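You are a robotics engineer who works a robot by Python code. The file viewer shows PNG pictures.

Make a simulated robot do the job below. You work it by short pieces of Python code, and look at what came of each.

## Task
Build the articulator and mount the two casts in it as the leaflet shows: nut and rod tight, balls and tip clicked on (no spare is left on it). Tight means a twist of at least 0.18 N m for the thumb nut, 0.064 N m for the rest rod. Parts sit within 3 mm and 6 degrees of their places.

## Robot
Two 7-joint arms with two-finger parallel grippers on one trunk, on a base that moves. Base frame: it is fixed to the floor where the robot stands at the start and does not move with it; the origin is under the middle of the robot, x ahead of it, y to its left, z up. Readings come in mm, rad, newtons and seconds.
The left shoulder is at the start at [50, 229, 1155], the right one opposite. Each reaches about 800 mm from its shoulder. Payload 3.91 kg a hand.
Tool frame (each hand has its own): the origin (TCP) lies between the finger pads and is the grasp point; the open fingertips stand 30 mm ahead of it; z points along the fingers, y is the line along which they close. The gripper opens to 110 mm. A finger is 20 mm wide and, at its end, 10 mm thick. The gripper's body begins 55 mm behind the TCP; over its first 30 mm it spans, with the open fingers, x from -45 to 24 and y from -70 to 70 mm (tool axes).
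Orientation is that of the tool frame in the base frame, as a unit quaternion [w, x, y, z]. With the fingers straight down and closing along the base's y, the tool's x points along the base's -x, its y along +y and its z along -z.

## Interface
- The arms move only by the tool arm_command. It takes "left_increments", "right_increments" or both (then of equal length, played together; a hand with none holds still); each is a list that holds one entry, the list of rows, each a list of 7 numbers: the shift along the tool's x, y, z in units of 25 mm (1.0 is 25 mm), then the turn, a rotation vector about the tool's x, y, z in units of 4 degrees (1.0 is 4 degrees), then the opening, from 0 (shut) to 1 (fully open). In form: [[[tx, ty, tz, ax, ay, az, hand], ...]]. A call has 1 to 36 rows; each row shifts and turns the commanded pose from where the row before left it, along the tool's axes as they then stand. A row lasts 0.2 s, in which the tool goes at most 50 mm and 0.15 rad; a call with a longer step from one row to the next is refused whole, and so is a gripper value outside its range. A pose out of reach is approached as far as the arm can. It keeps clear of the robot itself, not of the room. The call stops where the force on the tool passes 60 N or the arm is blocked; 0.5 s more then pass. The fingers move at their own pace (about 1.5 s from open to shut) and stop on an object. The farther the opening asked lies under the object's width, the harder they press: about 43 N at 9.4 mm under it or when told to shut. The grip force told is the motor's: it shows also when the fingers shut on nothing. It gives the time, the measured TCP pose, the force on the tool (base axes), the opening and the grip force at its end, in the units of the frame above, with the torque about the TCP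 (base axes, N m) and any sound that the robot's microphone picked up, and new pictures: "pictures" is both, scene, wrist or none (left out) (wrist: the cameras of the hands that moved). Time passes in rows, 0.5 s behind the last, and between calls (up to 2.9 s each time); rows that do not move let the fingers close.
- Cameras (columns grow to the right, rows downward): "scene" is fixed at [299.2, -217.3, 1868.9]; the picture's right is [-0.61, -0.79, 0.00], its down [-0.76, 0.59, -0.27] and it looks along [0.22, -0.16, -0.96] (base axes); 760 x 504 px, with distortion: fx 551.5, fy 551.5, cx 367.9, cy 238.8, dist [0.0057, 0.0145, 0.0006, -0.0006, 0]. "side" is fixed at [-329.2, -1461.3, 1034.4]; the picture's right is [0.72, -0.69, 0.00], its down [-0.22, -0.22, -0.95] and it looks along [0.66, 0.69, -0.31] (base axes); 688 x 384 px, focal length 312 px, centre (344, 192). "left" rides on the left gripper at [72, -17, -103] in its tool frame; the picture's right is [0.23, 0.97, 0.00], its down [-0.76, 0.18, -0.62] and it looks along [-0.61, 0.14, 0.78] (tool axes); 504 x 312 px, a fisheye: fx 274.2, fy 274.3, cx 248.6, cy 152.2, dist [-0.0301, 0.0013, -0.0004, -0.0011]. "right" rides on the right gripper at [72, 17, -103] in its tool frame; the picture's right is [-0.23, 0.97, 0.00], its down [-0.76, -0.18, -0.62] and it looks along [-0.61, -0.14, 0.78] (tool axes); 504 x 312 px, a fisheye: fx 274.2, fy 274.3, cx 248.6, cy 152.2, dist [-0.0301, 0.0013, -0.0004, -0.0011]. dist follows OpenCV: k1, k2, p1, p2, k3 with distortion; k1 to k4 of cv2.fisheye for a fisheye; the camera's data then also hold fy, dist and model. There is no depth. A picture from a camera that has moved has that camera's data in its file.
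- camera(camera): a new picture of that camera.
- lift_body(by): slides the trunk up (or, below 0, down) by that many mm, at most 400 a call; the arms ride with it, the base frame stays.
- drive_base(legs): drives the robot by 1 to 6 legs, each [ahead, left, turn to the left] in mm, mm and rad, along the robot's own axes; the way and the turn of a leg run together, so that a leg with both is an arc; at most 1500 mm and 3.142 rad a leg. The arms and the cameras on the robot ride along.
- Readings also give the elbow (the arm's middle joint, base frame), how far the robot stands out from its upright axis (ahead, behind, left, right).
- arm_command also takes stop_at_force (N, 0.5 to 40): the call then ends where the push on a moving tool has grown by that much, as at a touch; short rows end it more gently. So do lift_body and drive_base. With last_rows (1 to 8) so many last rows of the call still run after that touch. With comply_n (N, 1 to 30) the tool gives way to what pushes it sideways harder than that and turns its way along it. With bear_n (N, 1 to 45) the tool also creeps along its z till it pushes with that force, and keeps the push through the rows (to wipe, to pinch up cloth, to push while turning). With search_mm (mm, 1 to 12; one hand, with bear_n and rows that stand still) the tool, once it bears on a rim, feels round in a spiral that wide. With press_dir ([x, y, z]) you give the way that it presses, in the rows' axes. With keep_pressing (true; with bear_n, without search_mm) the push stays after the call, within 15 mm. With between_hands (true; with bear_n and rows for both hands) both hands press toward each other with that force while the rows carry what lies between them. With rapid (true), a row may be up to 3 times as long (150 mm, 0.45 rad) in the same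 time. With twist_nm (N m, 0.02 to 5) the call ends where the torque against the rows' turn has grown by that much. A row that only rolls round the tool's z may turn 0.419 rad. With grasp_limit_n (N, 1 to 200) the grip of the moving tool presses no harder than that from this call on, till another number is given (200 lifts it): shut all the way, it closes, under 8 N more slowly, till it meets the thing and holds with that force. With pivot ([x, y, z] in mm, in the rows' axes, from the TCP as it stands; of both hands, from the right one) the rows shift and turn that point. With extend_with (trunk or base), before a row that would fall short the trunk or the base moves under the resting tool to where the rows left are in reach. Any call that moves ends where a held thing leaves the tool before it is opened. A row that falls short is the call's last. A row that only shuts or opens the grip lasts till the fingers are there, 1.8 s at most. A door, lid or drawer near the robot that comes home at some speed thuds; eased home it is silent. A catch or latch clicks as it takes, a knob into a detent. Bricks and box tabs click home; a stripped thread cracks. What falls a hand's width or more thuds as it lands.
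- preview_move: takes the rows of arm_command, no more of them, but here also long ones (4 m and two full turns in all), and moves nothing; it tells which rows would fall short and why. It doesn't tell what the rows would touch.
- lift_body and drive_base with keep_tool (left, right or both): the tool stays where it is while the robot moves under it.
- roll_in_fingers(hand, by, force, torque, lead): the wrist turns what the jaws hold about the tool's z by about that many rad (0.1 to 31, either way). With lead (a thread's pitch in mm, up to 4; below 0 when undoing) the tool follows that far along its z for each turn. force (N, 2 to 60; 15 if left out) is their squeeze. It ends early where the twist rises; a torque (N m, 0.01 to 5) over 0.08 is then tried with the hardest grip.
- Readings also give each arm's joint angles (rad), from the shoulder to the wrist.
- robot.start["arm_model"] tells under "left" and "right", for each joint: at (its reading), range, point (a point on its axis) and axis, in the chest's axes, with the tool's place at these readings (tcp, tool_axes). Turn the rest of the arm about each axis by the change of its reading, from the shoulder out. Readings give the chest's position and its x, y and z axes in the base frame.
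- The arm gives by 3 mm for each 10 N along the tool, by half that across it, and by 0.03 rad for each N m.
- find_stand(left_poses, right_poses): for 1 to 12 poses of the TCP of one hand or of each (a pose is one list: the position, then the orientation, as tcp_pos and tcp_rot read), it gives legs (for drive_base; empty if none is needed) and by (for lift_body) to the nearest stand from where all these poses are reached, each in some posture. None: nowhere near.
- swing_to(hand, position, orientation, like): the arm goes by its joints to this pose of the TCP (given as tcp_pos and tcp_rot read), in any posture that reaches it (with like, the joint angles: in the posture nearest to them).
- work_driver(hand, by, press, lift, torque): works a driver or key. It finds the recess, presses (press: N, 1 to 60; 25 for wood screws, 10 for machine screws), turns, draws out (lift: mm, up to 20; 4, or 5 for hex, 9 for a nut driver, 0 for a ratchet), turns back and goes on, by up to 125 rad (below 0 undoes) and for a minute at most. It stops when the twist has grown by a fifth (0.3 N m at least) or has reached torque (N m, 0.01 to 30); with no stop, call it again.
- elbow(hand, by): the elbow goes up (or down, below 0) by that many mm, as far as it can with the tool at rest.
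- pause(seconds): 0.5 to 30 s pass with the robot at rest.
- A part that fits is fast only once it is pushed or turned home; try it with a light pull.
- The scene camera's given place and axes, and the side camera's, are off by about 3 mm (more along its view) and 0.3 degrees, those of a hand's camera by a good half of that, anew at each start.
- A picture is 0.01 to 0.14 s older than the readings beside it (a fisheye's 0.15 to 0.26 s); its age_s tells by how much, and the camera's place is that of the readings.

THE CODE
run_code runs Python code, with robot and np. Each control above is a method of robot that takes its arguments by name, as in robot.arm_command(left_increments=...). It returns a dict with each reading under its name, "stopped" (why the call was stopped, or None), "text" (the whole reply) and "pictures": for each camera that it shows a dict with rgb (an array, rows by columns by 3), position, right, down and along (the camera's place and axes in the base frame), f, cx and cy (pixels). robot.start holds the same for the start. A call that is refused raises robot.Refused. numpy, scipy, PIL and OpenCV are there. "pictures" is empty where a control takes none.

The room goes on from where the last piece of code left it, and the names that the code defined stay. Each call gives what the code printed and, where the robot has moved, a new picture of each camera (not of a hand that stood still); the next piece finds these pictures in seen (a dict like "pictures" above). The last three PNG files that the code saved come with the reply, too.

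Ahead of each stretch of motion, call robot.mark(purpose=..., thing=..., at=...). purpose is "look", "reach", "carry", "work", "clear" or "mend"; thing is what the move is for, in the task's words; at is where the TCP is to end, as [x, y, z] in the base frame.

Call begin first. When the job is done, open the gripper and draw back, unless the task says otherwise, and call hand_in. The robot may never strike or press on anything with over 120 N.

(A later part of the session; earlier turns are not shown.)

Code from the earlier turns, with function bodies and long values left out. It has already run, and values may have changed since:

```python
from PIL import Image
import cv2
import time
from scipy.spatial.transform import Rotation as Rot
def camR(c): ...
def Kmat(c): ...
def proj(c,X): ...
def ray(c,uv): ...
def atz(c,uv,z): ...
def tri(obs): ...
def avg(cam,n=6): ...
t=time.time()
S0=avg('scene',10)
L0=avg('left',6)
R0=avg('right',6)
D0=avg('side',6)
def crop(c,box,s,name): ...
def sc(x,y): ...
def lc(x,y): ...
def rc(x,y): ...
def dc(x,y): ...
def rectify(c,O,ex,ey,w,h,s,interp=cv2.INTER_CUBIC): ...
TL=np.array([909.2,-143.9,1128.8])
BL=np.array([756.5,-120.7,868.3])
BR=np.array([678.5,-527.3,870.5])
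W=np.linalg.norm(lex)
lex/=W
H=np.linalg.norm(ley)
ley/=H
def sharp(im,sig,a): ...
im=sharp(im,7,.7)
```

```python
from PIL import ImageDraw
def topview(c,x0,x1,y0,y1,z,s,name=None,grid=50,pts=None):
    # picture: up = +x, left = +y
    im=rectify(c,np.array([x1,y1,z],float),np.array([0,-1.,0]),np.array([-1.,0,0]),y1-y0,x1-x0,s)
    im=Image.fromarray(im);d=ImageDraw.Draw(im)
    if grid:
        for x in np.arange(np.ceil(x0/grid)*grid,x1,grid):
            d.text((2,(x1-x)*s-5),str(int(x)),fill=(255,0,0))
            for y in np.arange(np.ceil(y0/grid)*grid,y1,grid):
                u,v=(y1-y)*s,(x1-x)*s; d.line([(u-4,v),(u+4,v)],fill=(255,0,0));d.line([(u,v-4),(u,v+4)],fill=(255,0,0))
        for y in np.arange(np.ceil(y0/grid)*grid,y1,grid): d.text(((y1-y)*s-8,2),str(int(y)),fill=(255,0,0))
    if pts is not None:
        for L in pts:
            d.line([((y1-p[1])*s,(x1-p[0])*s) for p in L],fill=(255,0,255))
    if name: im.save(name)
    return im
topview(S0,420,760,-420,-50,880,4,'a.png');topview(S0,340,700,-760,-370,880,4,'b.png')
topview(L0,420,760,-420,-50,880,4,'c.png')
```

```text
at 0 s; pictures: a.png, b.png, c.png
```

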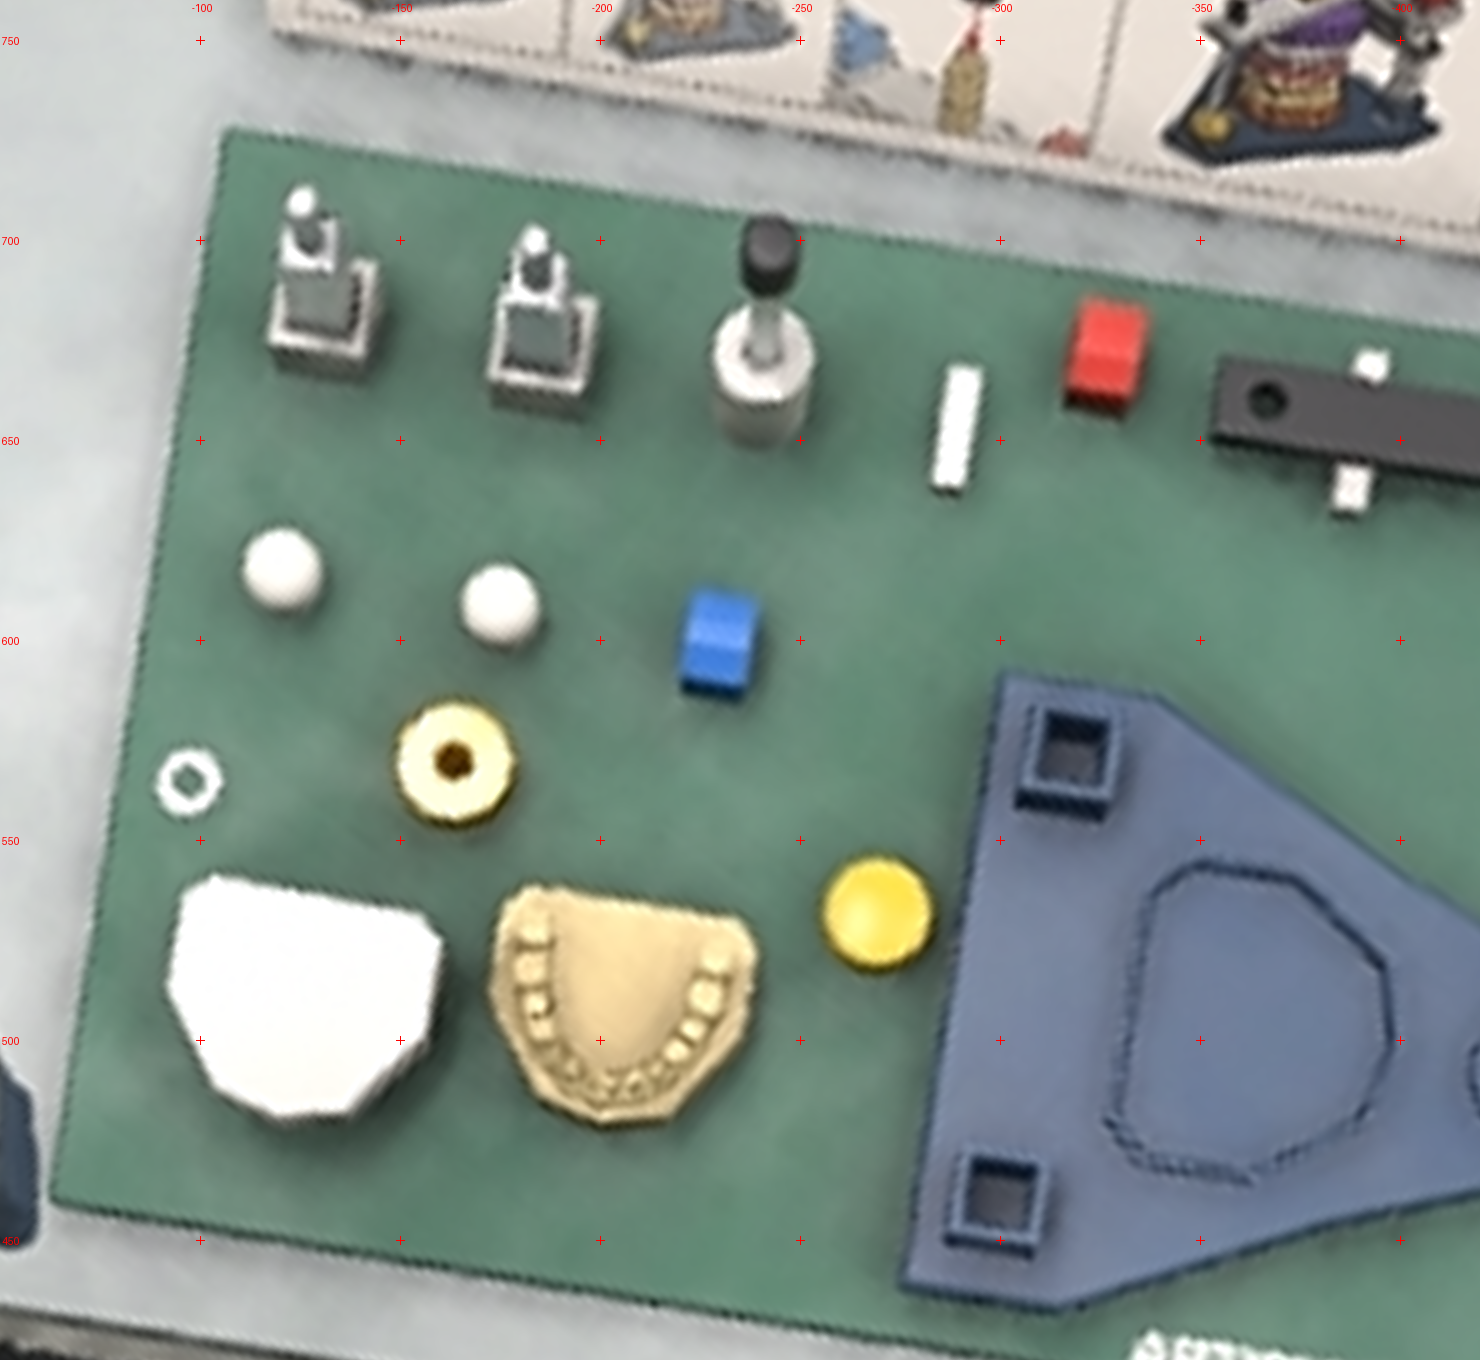

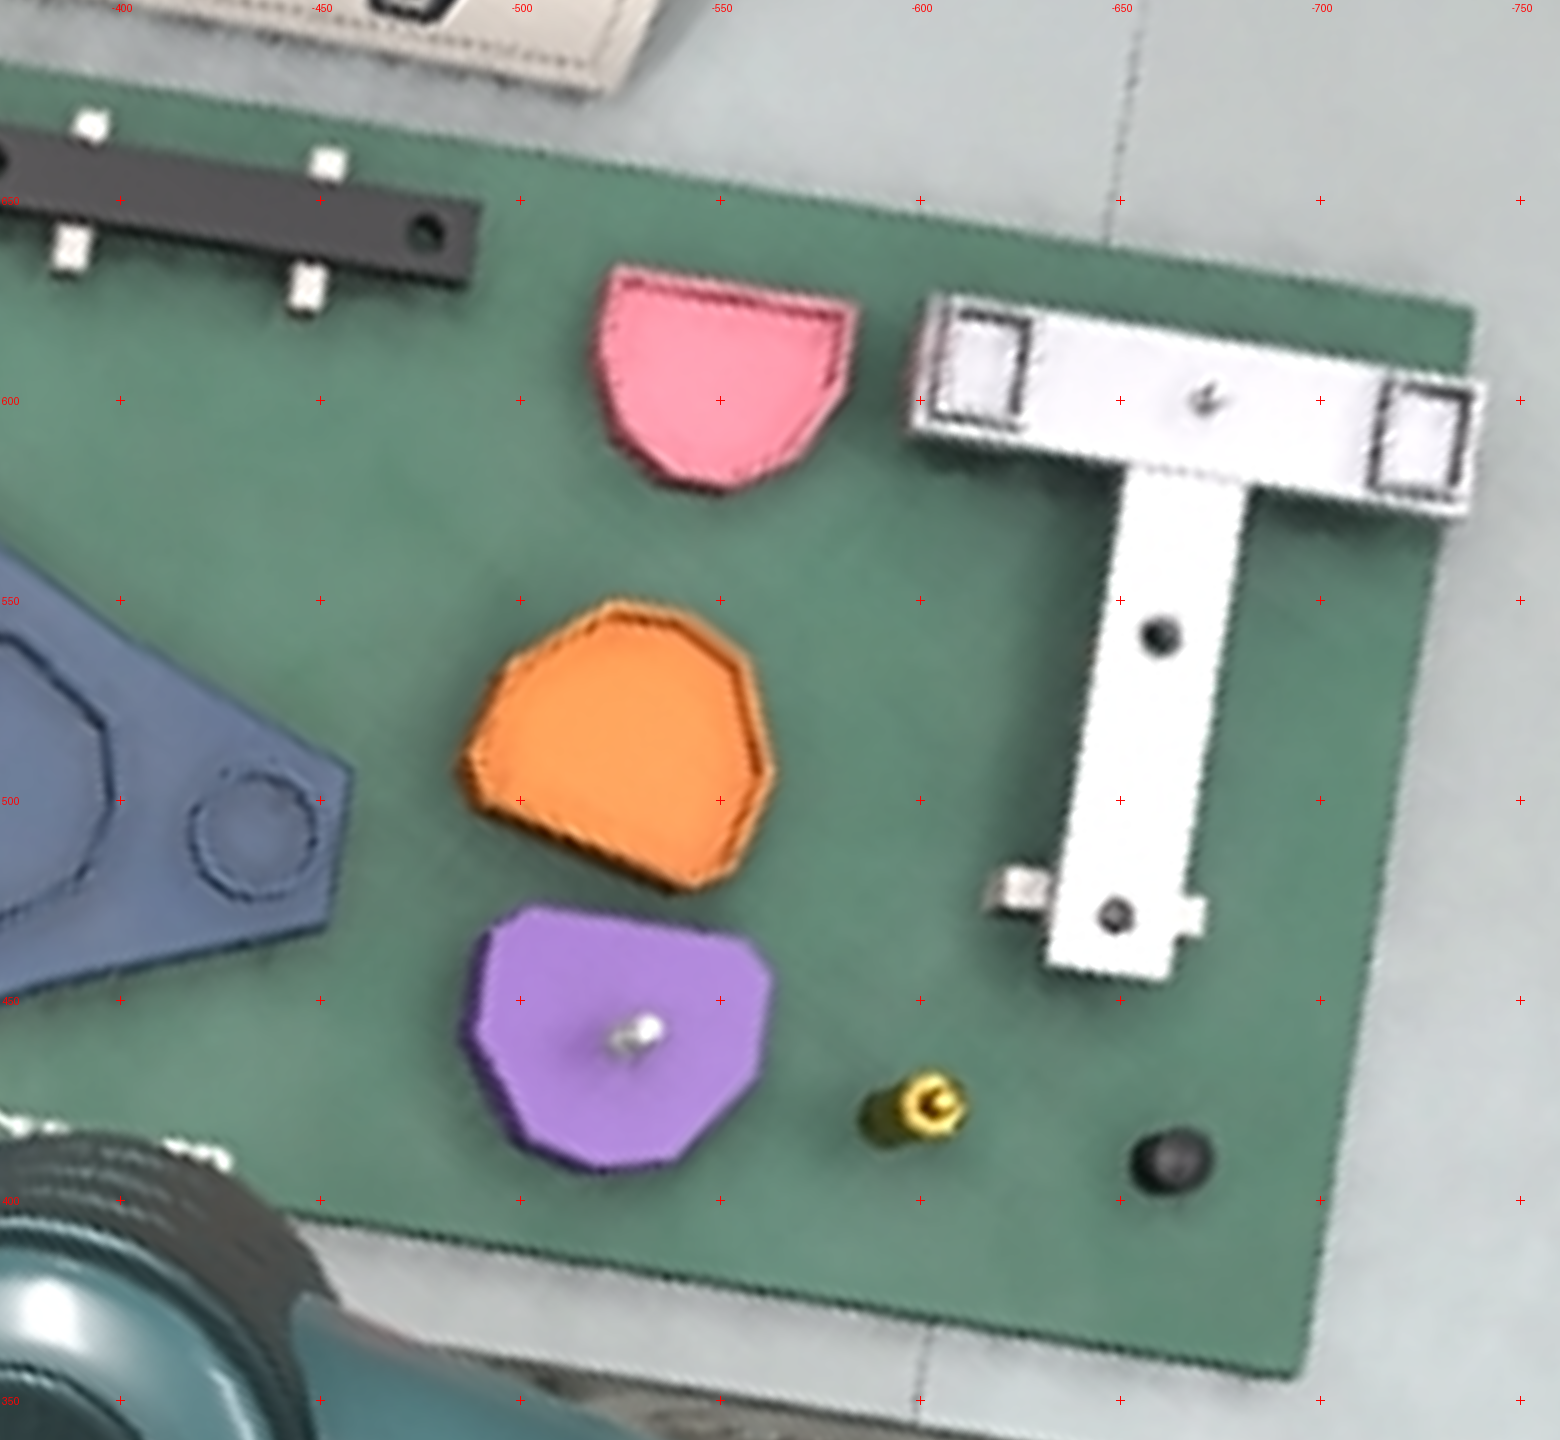

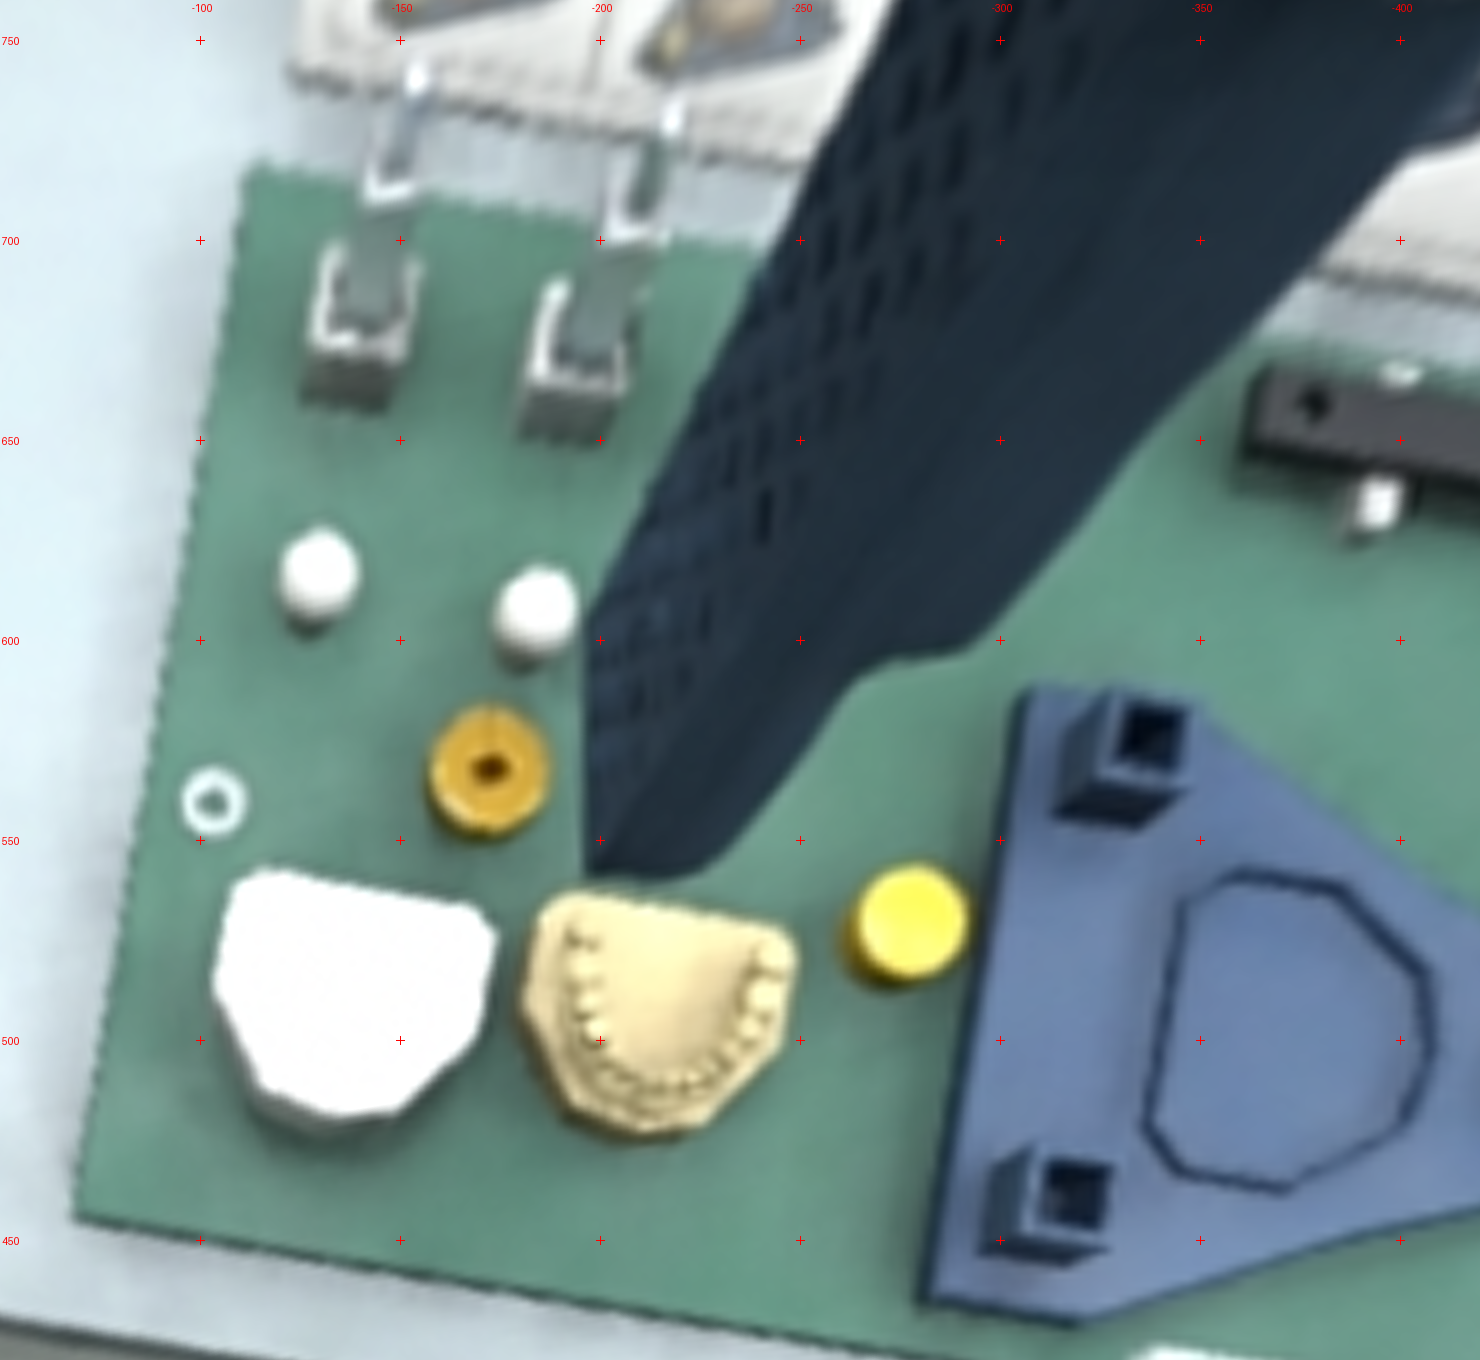

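```python
d=ray(D0,(233,228))[0]; print('knee',D0['position']+d*((-110-D0['position'][1])/d[1]))
d=ray(D0,(217,318))[0]; print('toe',D0['position']+d*((0-D0['position'][2])/d[2]))
print(atz(S0,(395,450),500),atz(S0,(355,465),500))
crop(D0,(80,0,340,350),3.5,'a.png')
def Rz(a): return Rot.from_euler('z',a,degrees=True).as_matrix()
RD=np.array([[-1,0,0],[0,1,0],[0,0,-1.]])
def down(yaw): return Rz(yaw)@RD
def q_of(R): x=Rot.from_matrix(R).as_quat(); return [x[3],x[0],x[1],x[2]]
def R_of(q): return Rot.from_quat([q[1],q[2],q[3],q[0]]).as_matrix()
def pose(p,yaw): return [float(a) for a in list(p)+q_of(down(yaw))]
Lp=[pose((678,-134,950),-9),pose((661,-240,950),-9),pose((668,-327,910),-9),pose((569,-315,1000),-9),pose((491,-433,1150),-9),pose((510,-125,910),-9),pose((505,-365,930),81),pose((460,-298,1050),81)]
Rp=[pose((648,-420,920),-99),pose((606,-548,905),-9),pose((550,-650,920),-9),pose((409,-660,905),-9),pose((515,-307,1080),-9),pose((505,-365,930),81),pose((505,-365,930),-99)]
print(robot.find_stand(left_poses=Lp,right_poses=Rp))
```

```text
knee [ 231.66272749 -110.          407.41032585]
toe [  82.97109796 -155.97937269    0.        ]
[[ 162.13413025 -191.75928543  500.        ]] [[192.90178535 -98.48838505 500.        ]]
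{'stopped': None, 'text': 'legs: None\nby: None', 'legs': None, 'by': None, 'pictures': {}}
at 0 s; pictures: scene, side, a.png
```

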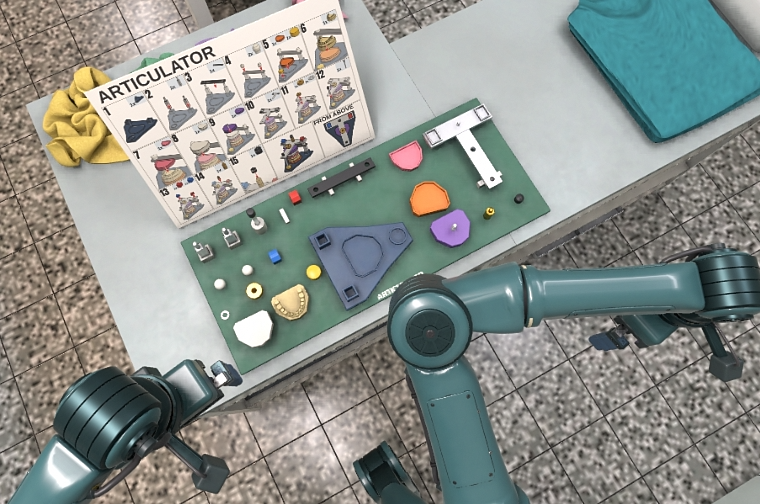

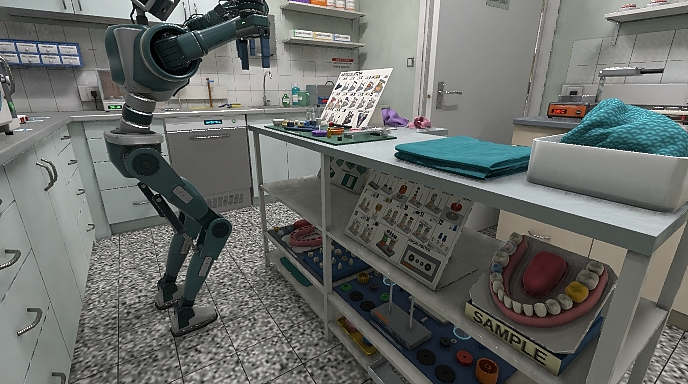

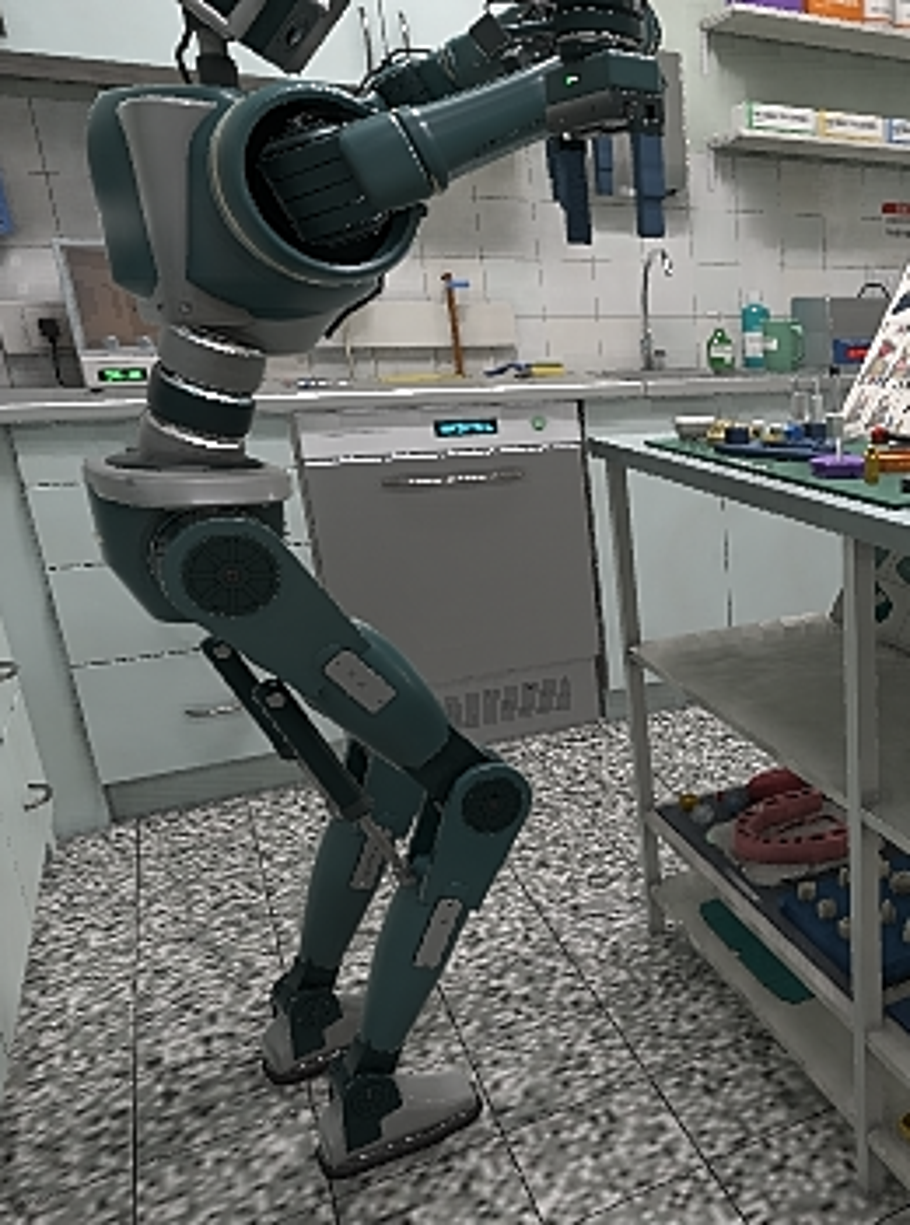

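```python
from scipy.optimize import least_squares
AM=robot.start['arm_model']
def fk(h,q,full=False):
    m=AM[h];R=np.eye(3);t=np.zeros(3);pts=[]
    for i in range(7):
        a=np.array(m['axis'][i]);a=a/np.linalg.norm(a);p=np.array(m['point'][i]);pts.append(R@p+t)
        Ri=Rot.from_rotvec(a*(q[i]-m['at'][i])).as_matrix()
        t=R@(p-Ri@p)+t;R=R@Ri
    T=R@np.array(m['tcp'])+t;O=R@np.array(m['tool_axes']).T
    return (T,O,pts) if full else (T,O)
def ik(h,p,R,chest,head,q0=None):
    Rc=Rz(head);pl=Rc.T@(np.array(p)-chest);Rl=Rc.T@R
    rg=np.array(AM[h]['range']);q0=np.array(AM[h]['at']) if q0 is None else np.array(q0)
    def f(q):
        T,O=fk(h,q);return np.r_[(T-pl)/100,Rot.from_matrix(O@Rl.T).as_rotvec(),0.003*(q-q0)]
    s=least_squares(f,np.clip(q0,rg[:,0]+.06,rg[:,1]-.06),bounds=(rg[:,0]+.05,rg[:,1]-.05))
    return s.x,np.abs(s.fun[:6]).max()
U=Rz(-9.3)[:,0];V=Rz(-9.3)[:,1];C=np.array([545,-407,0.])
for u,v,zz in [(-480,20,1154),(-480,20,1100)]:
    ch=C+u*U+v*V+[0,0,zz];print(ch)
    for h,Ps in (('left',Lp),('right',Rp)):
        for P_ in Ps:
            q,e=ik(h,P_[:3],R_of(P_[3:]),ch,-9.3);print(h,np.round(P_[:3]),np.round(q,2),round(e,3))
for i in range(len(Lp)): print(robot.find_stand(left_poses=[Lp[i]])['text'].replace('\n',' '))
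for i in range(len(Rp)): print(robot.find_stand(right_poses=[Rp[i]])['text'].replace('\n',' '))
```

```text
[  74.54133255 -309.69305154 1154.        ]
left [ 678. -134.  950.] [ 1.69  0.68 -1.82  1.24 -1.43  1.43 -2.59] 0.0
left [ 661. -240.  950.] [ 1.68  0.46 -1.81  1.23 -1.42  1.43 -2.39] 0.0
left [ 668. -327.  910.] [ 1.59  0.18 -1.82  0.94 -1.41  1.38 -2.39] 0.0
left [ 569. -315. 1000.] [ 1.78  0.41 -1.75  1.54 -1.37  1.48 -2.03] 0.0
left [ 491. -433. 1150.] [ 2.02  0.05 -1.57  1.3  -1.14  1.71 -1.85] 0.0
left [ 510. -125.  910.] [ 1.71  1.03 -1.92  2.03 -1.61  1.34 -2.14] 0.0
left [ 505. -365.  930.] [ 1.76  0.26 -1.9   1.66 -1.41  1.28 -0.22] 0.0
left [ 460. -298. 1050.] [ 2.12  0.49 -1.9   1.96 -1.14  1.35 -0.22] 0.0
right [ 648. -420.  920.] [ 1.72 -0.35  2.52  1.08  1.87  1.37  2.95] 0.82
right [ 606. -548.  905.] [ 1.79 -0.35  2.52  0.84  0.83  1.38  2.92] 0.224
right [ 550. -650.  920.] [ 2.03 -0.35  2.52  1.42  0.94  1.03  2.48] 0.058
right [ 409. -660.  905.] [ 2.17 -0.35  2.52  2.02  1.25  0.89  1.88] 0.139
right [ 515. -307. 1080.] [ 1.7  -0.35  2.52  0.08  1.36  1.96  2.95] 0.975
right [ 505. -365.  930.] [ 1.43 -0.35  2.52  0.08  1.04  1.96  1.92] 0.7
right [ 505. -365.  930.] [ 1.69 -0.35  2.52  1.29  1.71  1.86  2.95] 1.24
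[  74.54133255 -309.69305154 1100.        ]
left [ 678. -134.  950.] [ 1.77  0.68 -1.78  1.24 -1.4   1.54 -2.6 ] 0.0
left [ 661. -240.  950.] [ 1.76  0.46 -1.76  1.22 -1.38  1.53 -2.4 ] 0.0
left [ 668. -327.  910.] [ 1.67  0.19 -1.79  0.96 -1.38  1.47 -2.38] 0.0
left [ 569. -315. 1000.] [ 1.86  0.4  -1.69  1.5  -1.31  1.58 -2.05] 0.0
left [ 491. -433. 1150.] [ 2.1   0.01 -1.52  1.16 -1.09  1.82 -1.91] 0.0
left [ 510. -125.  910.] [ 1.79  1.05 -1.83  2.05 -1.51  1.46 -2.16] 0.0
left [ 505. -365.  930.] [ 1.9   0.26 -1.91  1.67 -1.27  1.31 -0.26] 0.0
left [ 460. -298. 1050.] [ 2.25  0.48 -1.89  1.89 -1.    1.42 -0.29] 0.0
right [ 648. -420.  920.] [ 1.83 -0.35  2.52  1.12  1.81  1.45  2.95] 0.893
right [ 606. -548.  905.] [ 1.89 -0.35  2.52  0.85  0.82  1.48  2.93] 0.235
right [ 550. -650.  920.] [ 2.14 -0.35  2.52  1.43  0.86  1.12  2.51] 0.062
right [ 409. -660.  905.] [ 2.33 -0.35  2.52  2.04  1.08  0.94  1.99] 0.141
right [ 515. -307. 1080.] [ 1.83 -0.35  2.52  0.08  1.38  1.96  2.95] 1.03
right [ 505. -365.  930.] [ 1.53 -0.35  2.52  0.08  1.09  1.96  1.94] 0.854
right [ 505. -365.  930.] [ 1.84 -0.35  2.52  1.39  1.65  1.92  2.95] 1.231
legs: [[150.0, 0.0, 0.0], [0.0, 0.0, -0.524]] by: 0.0
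legs: [[75.0, -225.0, 0.0], [0.0, 0.0, -0.524]] by: 0.0
legs: [[75.0, -300.0, 0.0], [0.0, 0.0, -0.524]] by: 0.0
legs: [[75.0, -225.0, 0.0], [0.0, 0.0, -0.262]] by: 0.0
legs: [[75.0, -375.0, 0.0]] by: 100.0
legs: [[75.0, -75.0, 0.0]] by: 0.0
legs: [[75.0, -300.0, 0.0]] by: 0.0
legs: [[75.0, -225.0, 0.0]] by: 0.0
legs: [[150.0, 0.0, 0.0]] by: 0.0
legs: [[150.0, 0.0, 0.0], [0.0, 0.0, 0.262]] by: 0.0
legs: [[75.0, -225.0, 0.0]] by: 0.0
legs: [[75.0, -75.0, 0.0]] by: 0.0
legs: [] by: 0.0
legs: [] by: 0.0
legs: [] by: 0.0
at 0 s; pictures: scene, side
```

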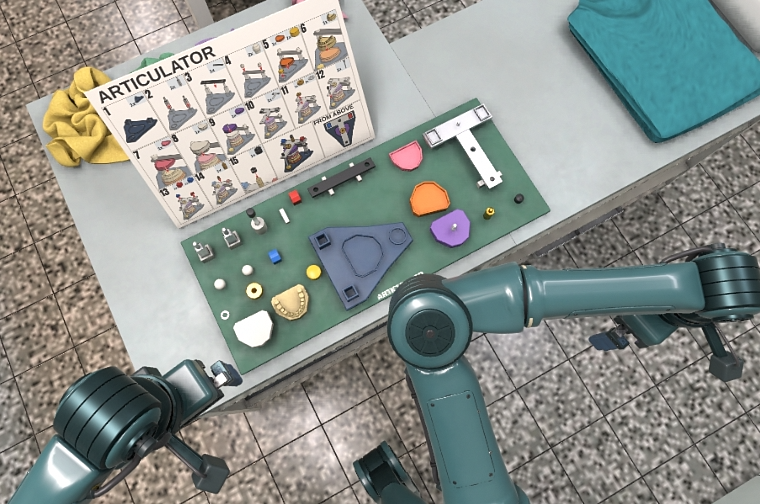

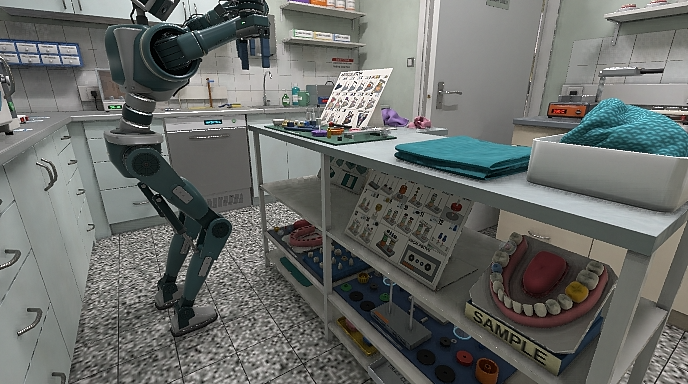

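```python
Lp=[pose((678,-134,950),-9),pose((678,-134,1020),-9),pose((668,-327,900),-9),pose((569,-315,1050),-9),pose((491,-433,1150),-9),pose((510,-125,900),-9),pose((505,-365,910),81),
pose((648,-420,910),81),pose((606,-548,900),-9),pose((550,-650,920),-9),pose((409,-660,900),-9),pose((513,-524,900),157)]
for u,v,zz in [(-475,-190,1154),(-475,-230,1154)]:
    ch=C+u*U+v*V+[0,0,zz];print(ch)
    for P_ in Lp:
        q,e=ik('left',P_[:3],R_of(P_[3:]),ch,-9.3,q0=[1.8,.4,-1.8,1.5,-1.4,1.4,-1.5]);print(np.round(P_[:3]),np.round(q,2),round(e,3))
print(robot.find_stand(left_poses=Lp)['text'])
```

```text
[  45.5388087  -517.74077109 1154.        ]
[ 678. -134.  950.] [ 1.61  0.94 -1.71  1.02 -1.57  1.45 -2.95] 0.099
[ 678. -134. 1020.] [ 1.74  0.94 -1.68  1.01 -1.57  1.59 -2.95] 0.113
[ 668. -327.  900.] [ 1.6   0.64 -1.85  1.1  -1.43  1.34 -2.69] 0.0
[ 569. -315. 1050.] [ 1.91  0.92 -1.77  1.64 -1.36  1.63 -2.43] 0.0
[ 491. -433. 1150.] [ 2.04  0.67 -1.59  1.73 -1.16  1.78 -2.04] 0.0
[ 510. -125.  900.] [ 1.72  1.44 -1.94  1.75 -1.59  1.35 -2.82] 0.0
[ 505. -365.  910.] [ 1.74  0.89 -1.96  1.92 -1.56  1.3  -0.56] 0.0
[ 648. -420.  910.] [ 1.64  0.48 -1.9   1.16 -1.39  1.33 -0.92] 0.0
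[ 606. -548.  900.] [ 1.59  0.21 -1.83  1.11 -1.44  1.35 -2.25] 0.0
[ 550. -650.  920.] [ 1.61 -0.03 -1.81  1.06 -1.42  1.39 -2.07] 0.0
[ 409. -660.  900.] [ 1.64 -0.01 -1.84  1.57 -1.5   1.3  -1.57] 0.0
[ 513. -524.  900.] [ 1.74  0.37 -2.    1.63 -1.43  1.2   0.96] 0.0
[  39.07465585 -557.21499975 1154.        ]
[ 678. -134.  950.] [ 1.66  0.97 -1.81  0.99 -1.57  1.37 -2.95] 0.157
[ 678. -134. 1020.] [ 1.79  0.97 -1.79  0.98 -1.57  1.51 -2.95] 0.179
[ 668. -327.  900.] [ 1.59  0.69 -1.85  1.06 -1.42  1.35 -2.78] 0.0
[ 569. -315. 1050.] [ 1.92  0.99 -1.78  1.61 -1.38  1.65 -2.53] 0.0
[ 491. -433. 1150.] [ 2.05  0.78 -1.6   1.75 -1.17  1.81 -2.12] 0.0
[ 510. -125.  900.] [ 1.73  1.46 -1.95  1.64 -1.57  1.35 -2.95] 0.003
[ 505. -365.  910.] [ 1.74  1.   -1.96  1.91 -1.56  1.31 -0.67] 0.0
[ 648. -420.  910.] [ 1.65  0.56 -1.91  1.16 -1.39  1.33 -0.99] 0.0
[ 606. -548.  900.] [ 1.6   0.32 -1.84  1.19 -1.44  1.34 -2.28] 0.0
[ 550. -650.  920.] [ 1.63  0.1  -1.81  1.19 -1.43  1.37 -2.07] 0.0
[ 409. -660.  900.] [ 1.65  0.12 -1.86  1.7  -1.53  1.29 -1.57] 0.0
[ 513. -524.  900.] [ 1.73  0.49 -1.99  1.69 -1.46  1.22  0.91] 0.0
legs: [[75.0, -450.0, 0.0], [0.0, 0.0, -0.524]]
by: 0.0
at 0 s; pictures: scene, side
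```

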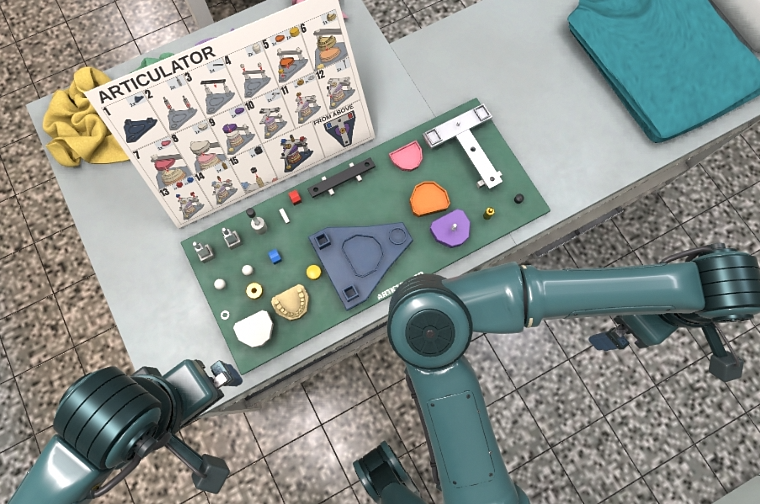

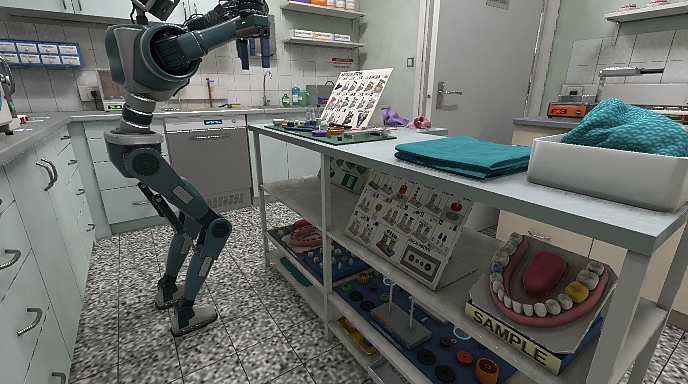

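```python
tgt=C-482*U-123*V;th=np.radians(-15)
for P_ in Lp[1:]:
    q,e=ik('left',P_[:3],R_of(P_[3:]),tgt+[0,0,1154],-15,q0=[1.8,.4,-1.8,1.5,-1.4,1.4,-1.5]);print(np.round(P_[:3]),np.round(q,2),round(e,3))
al=Rz(np.degrees(-th/2))@tgt/(np.sin(th/2)/(th/2));print(tgt,al)
robot.mark(purpose='reach',thing='the articulator parts on the mat',at=[438,-602,1209])
r=robot.drive_base(legs=[[float(al[0]),float(al[1]),float(th)]]);print(r['text'])
```

```text
[ 678. -134. 1020.] [ 1.84  1.01 -1.84  1.14 -1.43  1.6  -2.93] 0.0
[ 668. -327.  900.] [ 1.62  0.68 -1.87  1.23 -1.44  1.33 -2.51] 0.0
[ 569. -315. 1050.] [ 1.92  0.92 -1.76  1.73 -1.35  1.62 -2.25] 0.0
[ 491. -433. 1150.] [ 2.05  0.61 -1.59  1.73 -1.14  1.76 -1.89] 0.0
[ 510. -125.  900.] [ 1.71  1.52 -1.92  1.94 -1.64  1.37 -2.61] 0.0
[ 505. -365.  910.] [ 1.73  0.84 -1.95  1.96 -1.57  1.29 -0.37] 0.0
[ 648. -420.  910.] [ 1.66  0.48 -1.91  1.21 -1.39  1.32 -0.77] 0.0
[ 606. -548.  900.] [ 1.58  0.17 -1.83  1.06 -1.43  1.35 -2.16] 0.0
[ 550. -650.  920.] [ 1.59 -0.12 -1.8   0.89 -1.4   1.4  -2.05] 0.0
[ 409. -660.  900.] [ 1.62 -0.1  -1.84  1.4  -1.47  1.31 -1.55] 0.0
[ 513. -524.  900.] [ 1.76  0.3  -2.02  1.58 -1.38  1.18  1.06] 0.0
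[  49.4582747  -450.49021135    0.        ] [ 108.14449753 -441.44018498    0.        ]
time: 4.5
left_tcp_pos: [433.3, -601.6, 1209.4]
left_tcp_rot: [0.0, 0.133, 0.991, 0.0]
left_ft_force: [0.4, 0.0, 0.1]
left_torque: [0.0, 0.01, -0.03]
left_opening: 110.1
left_grasp_force: 0.0
left_joint angles: [2.115, 0.054, -1.503, 1.255, -1.072, 1.817, -1.859]
left_elbow: [412.9, -313.0, 1317.7]
right_tcp_pos: [53.1, -1042.9, 1125.1]
right_tcp_rot: [0.0, 0.133, 0.991, 0.0]
right_ft_force: [0.2, 0.4, -0.3]
right_torque: [-0.02, -0.01, 0.01]
right_opening: 109.9
right_grasp_force: 0.0
right_joint angles: [1.969, 0.23, 1.236, 1.871, 1.129, 1.669, 0.951]
right_elbow: [273.8, -839.5, 1277.4]
trunk travel left (down, up): [-375.0, 128.0]
robot x, y, heading: [47.8, -446.8, -0.268]
stands out: [459.0, 295.0, 295.0, 641.0]
chest position: [47.0, -448.1, 1155.2]
chest axes: [[0.9641, -0.2657, 0.0003], [0.2657, 0.9641, -0.0003], [-0.0002, 0.0004, 1.0]]
at 4 s; pictures: scene, right, left, side
```

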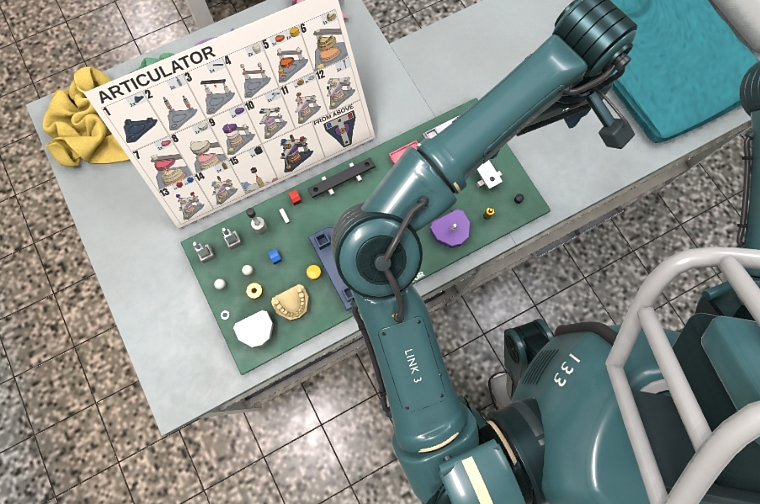

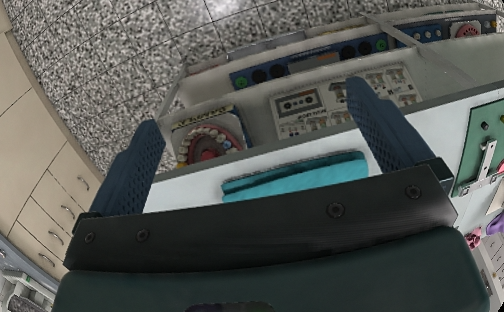

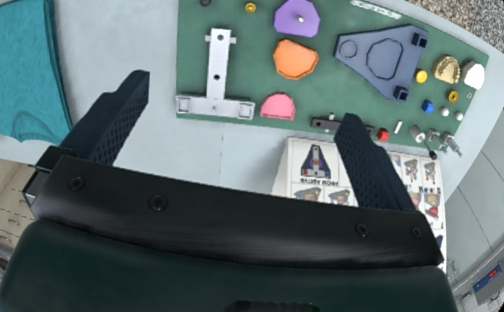

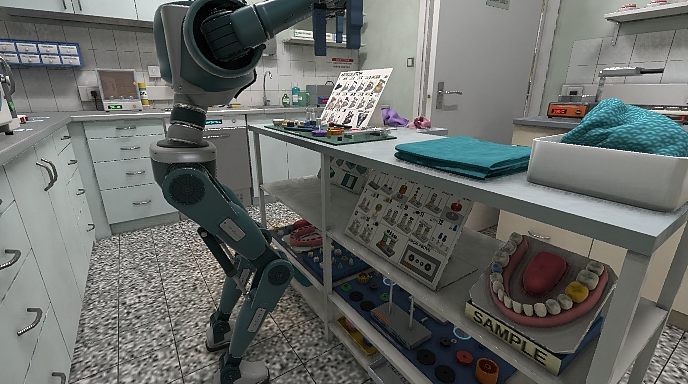

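```python
ST=r
def tcp(r=None,h='left'):
    r=r or ST; return np.array(r[h+'_tcp_pos'],float),R_of(r[h+'_tcp_rot'])
rr=robot.camera(camera='left');print(rr.keys());print(rr['text'])
L1=avg('left',6)
for c,r_ in ((L0,robot.start),(L1,r)):
    p,R=tcp(r_);print(r_['left_tcp_rot'],R.T@(c['position']-p),np.round(camR(c)@R,4))
crop(L1,(160,0,360,150),8,'a.png');crop(L1,(320,0,504,170),8,'b.png')
```

```text
dict_keys(['stopped', 'text', 'taken', 'pictures'])
taken
[0.0, 0.001, 1.0, 0.0] [  74.16545163  -17.34836545 -103.6       ] [[ 0.2296  0.9733  0.002 ]
 [-0.7603  0.1807 -0.624 ]
 [-0.6077  0.1417  0.7814]]
[0.0, 0.133, 0.991, 0.0] [  73.73316923  -17.35510747 -103.6       ] [[ 0.2252  0.9743  0.0013]
 [-0.7616  0.1769 -0.6234]
 [-0.6076  0.1394  0.7819]]
at 4 s; pictures: a.png, b.png
```

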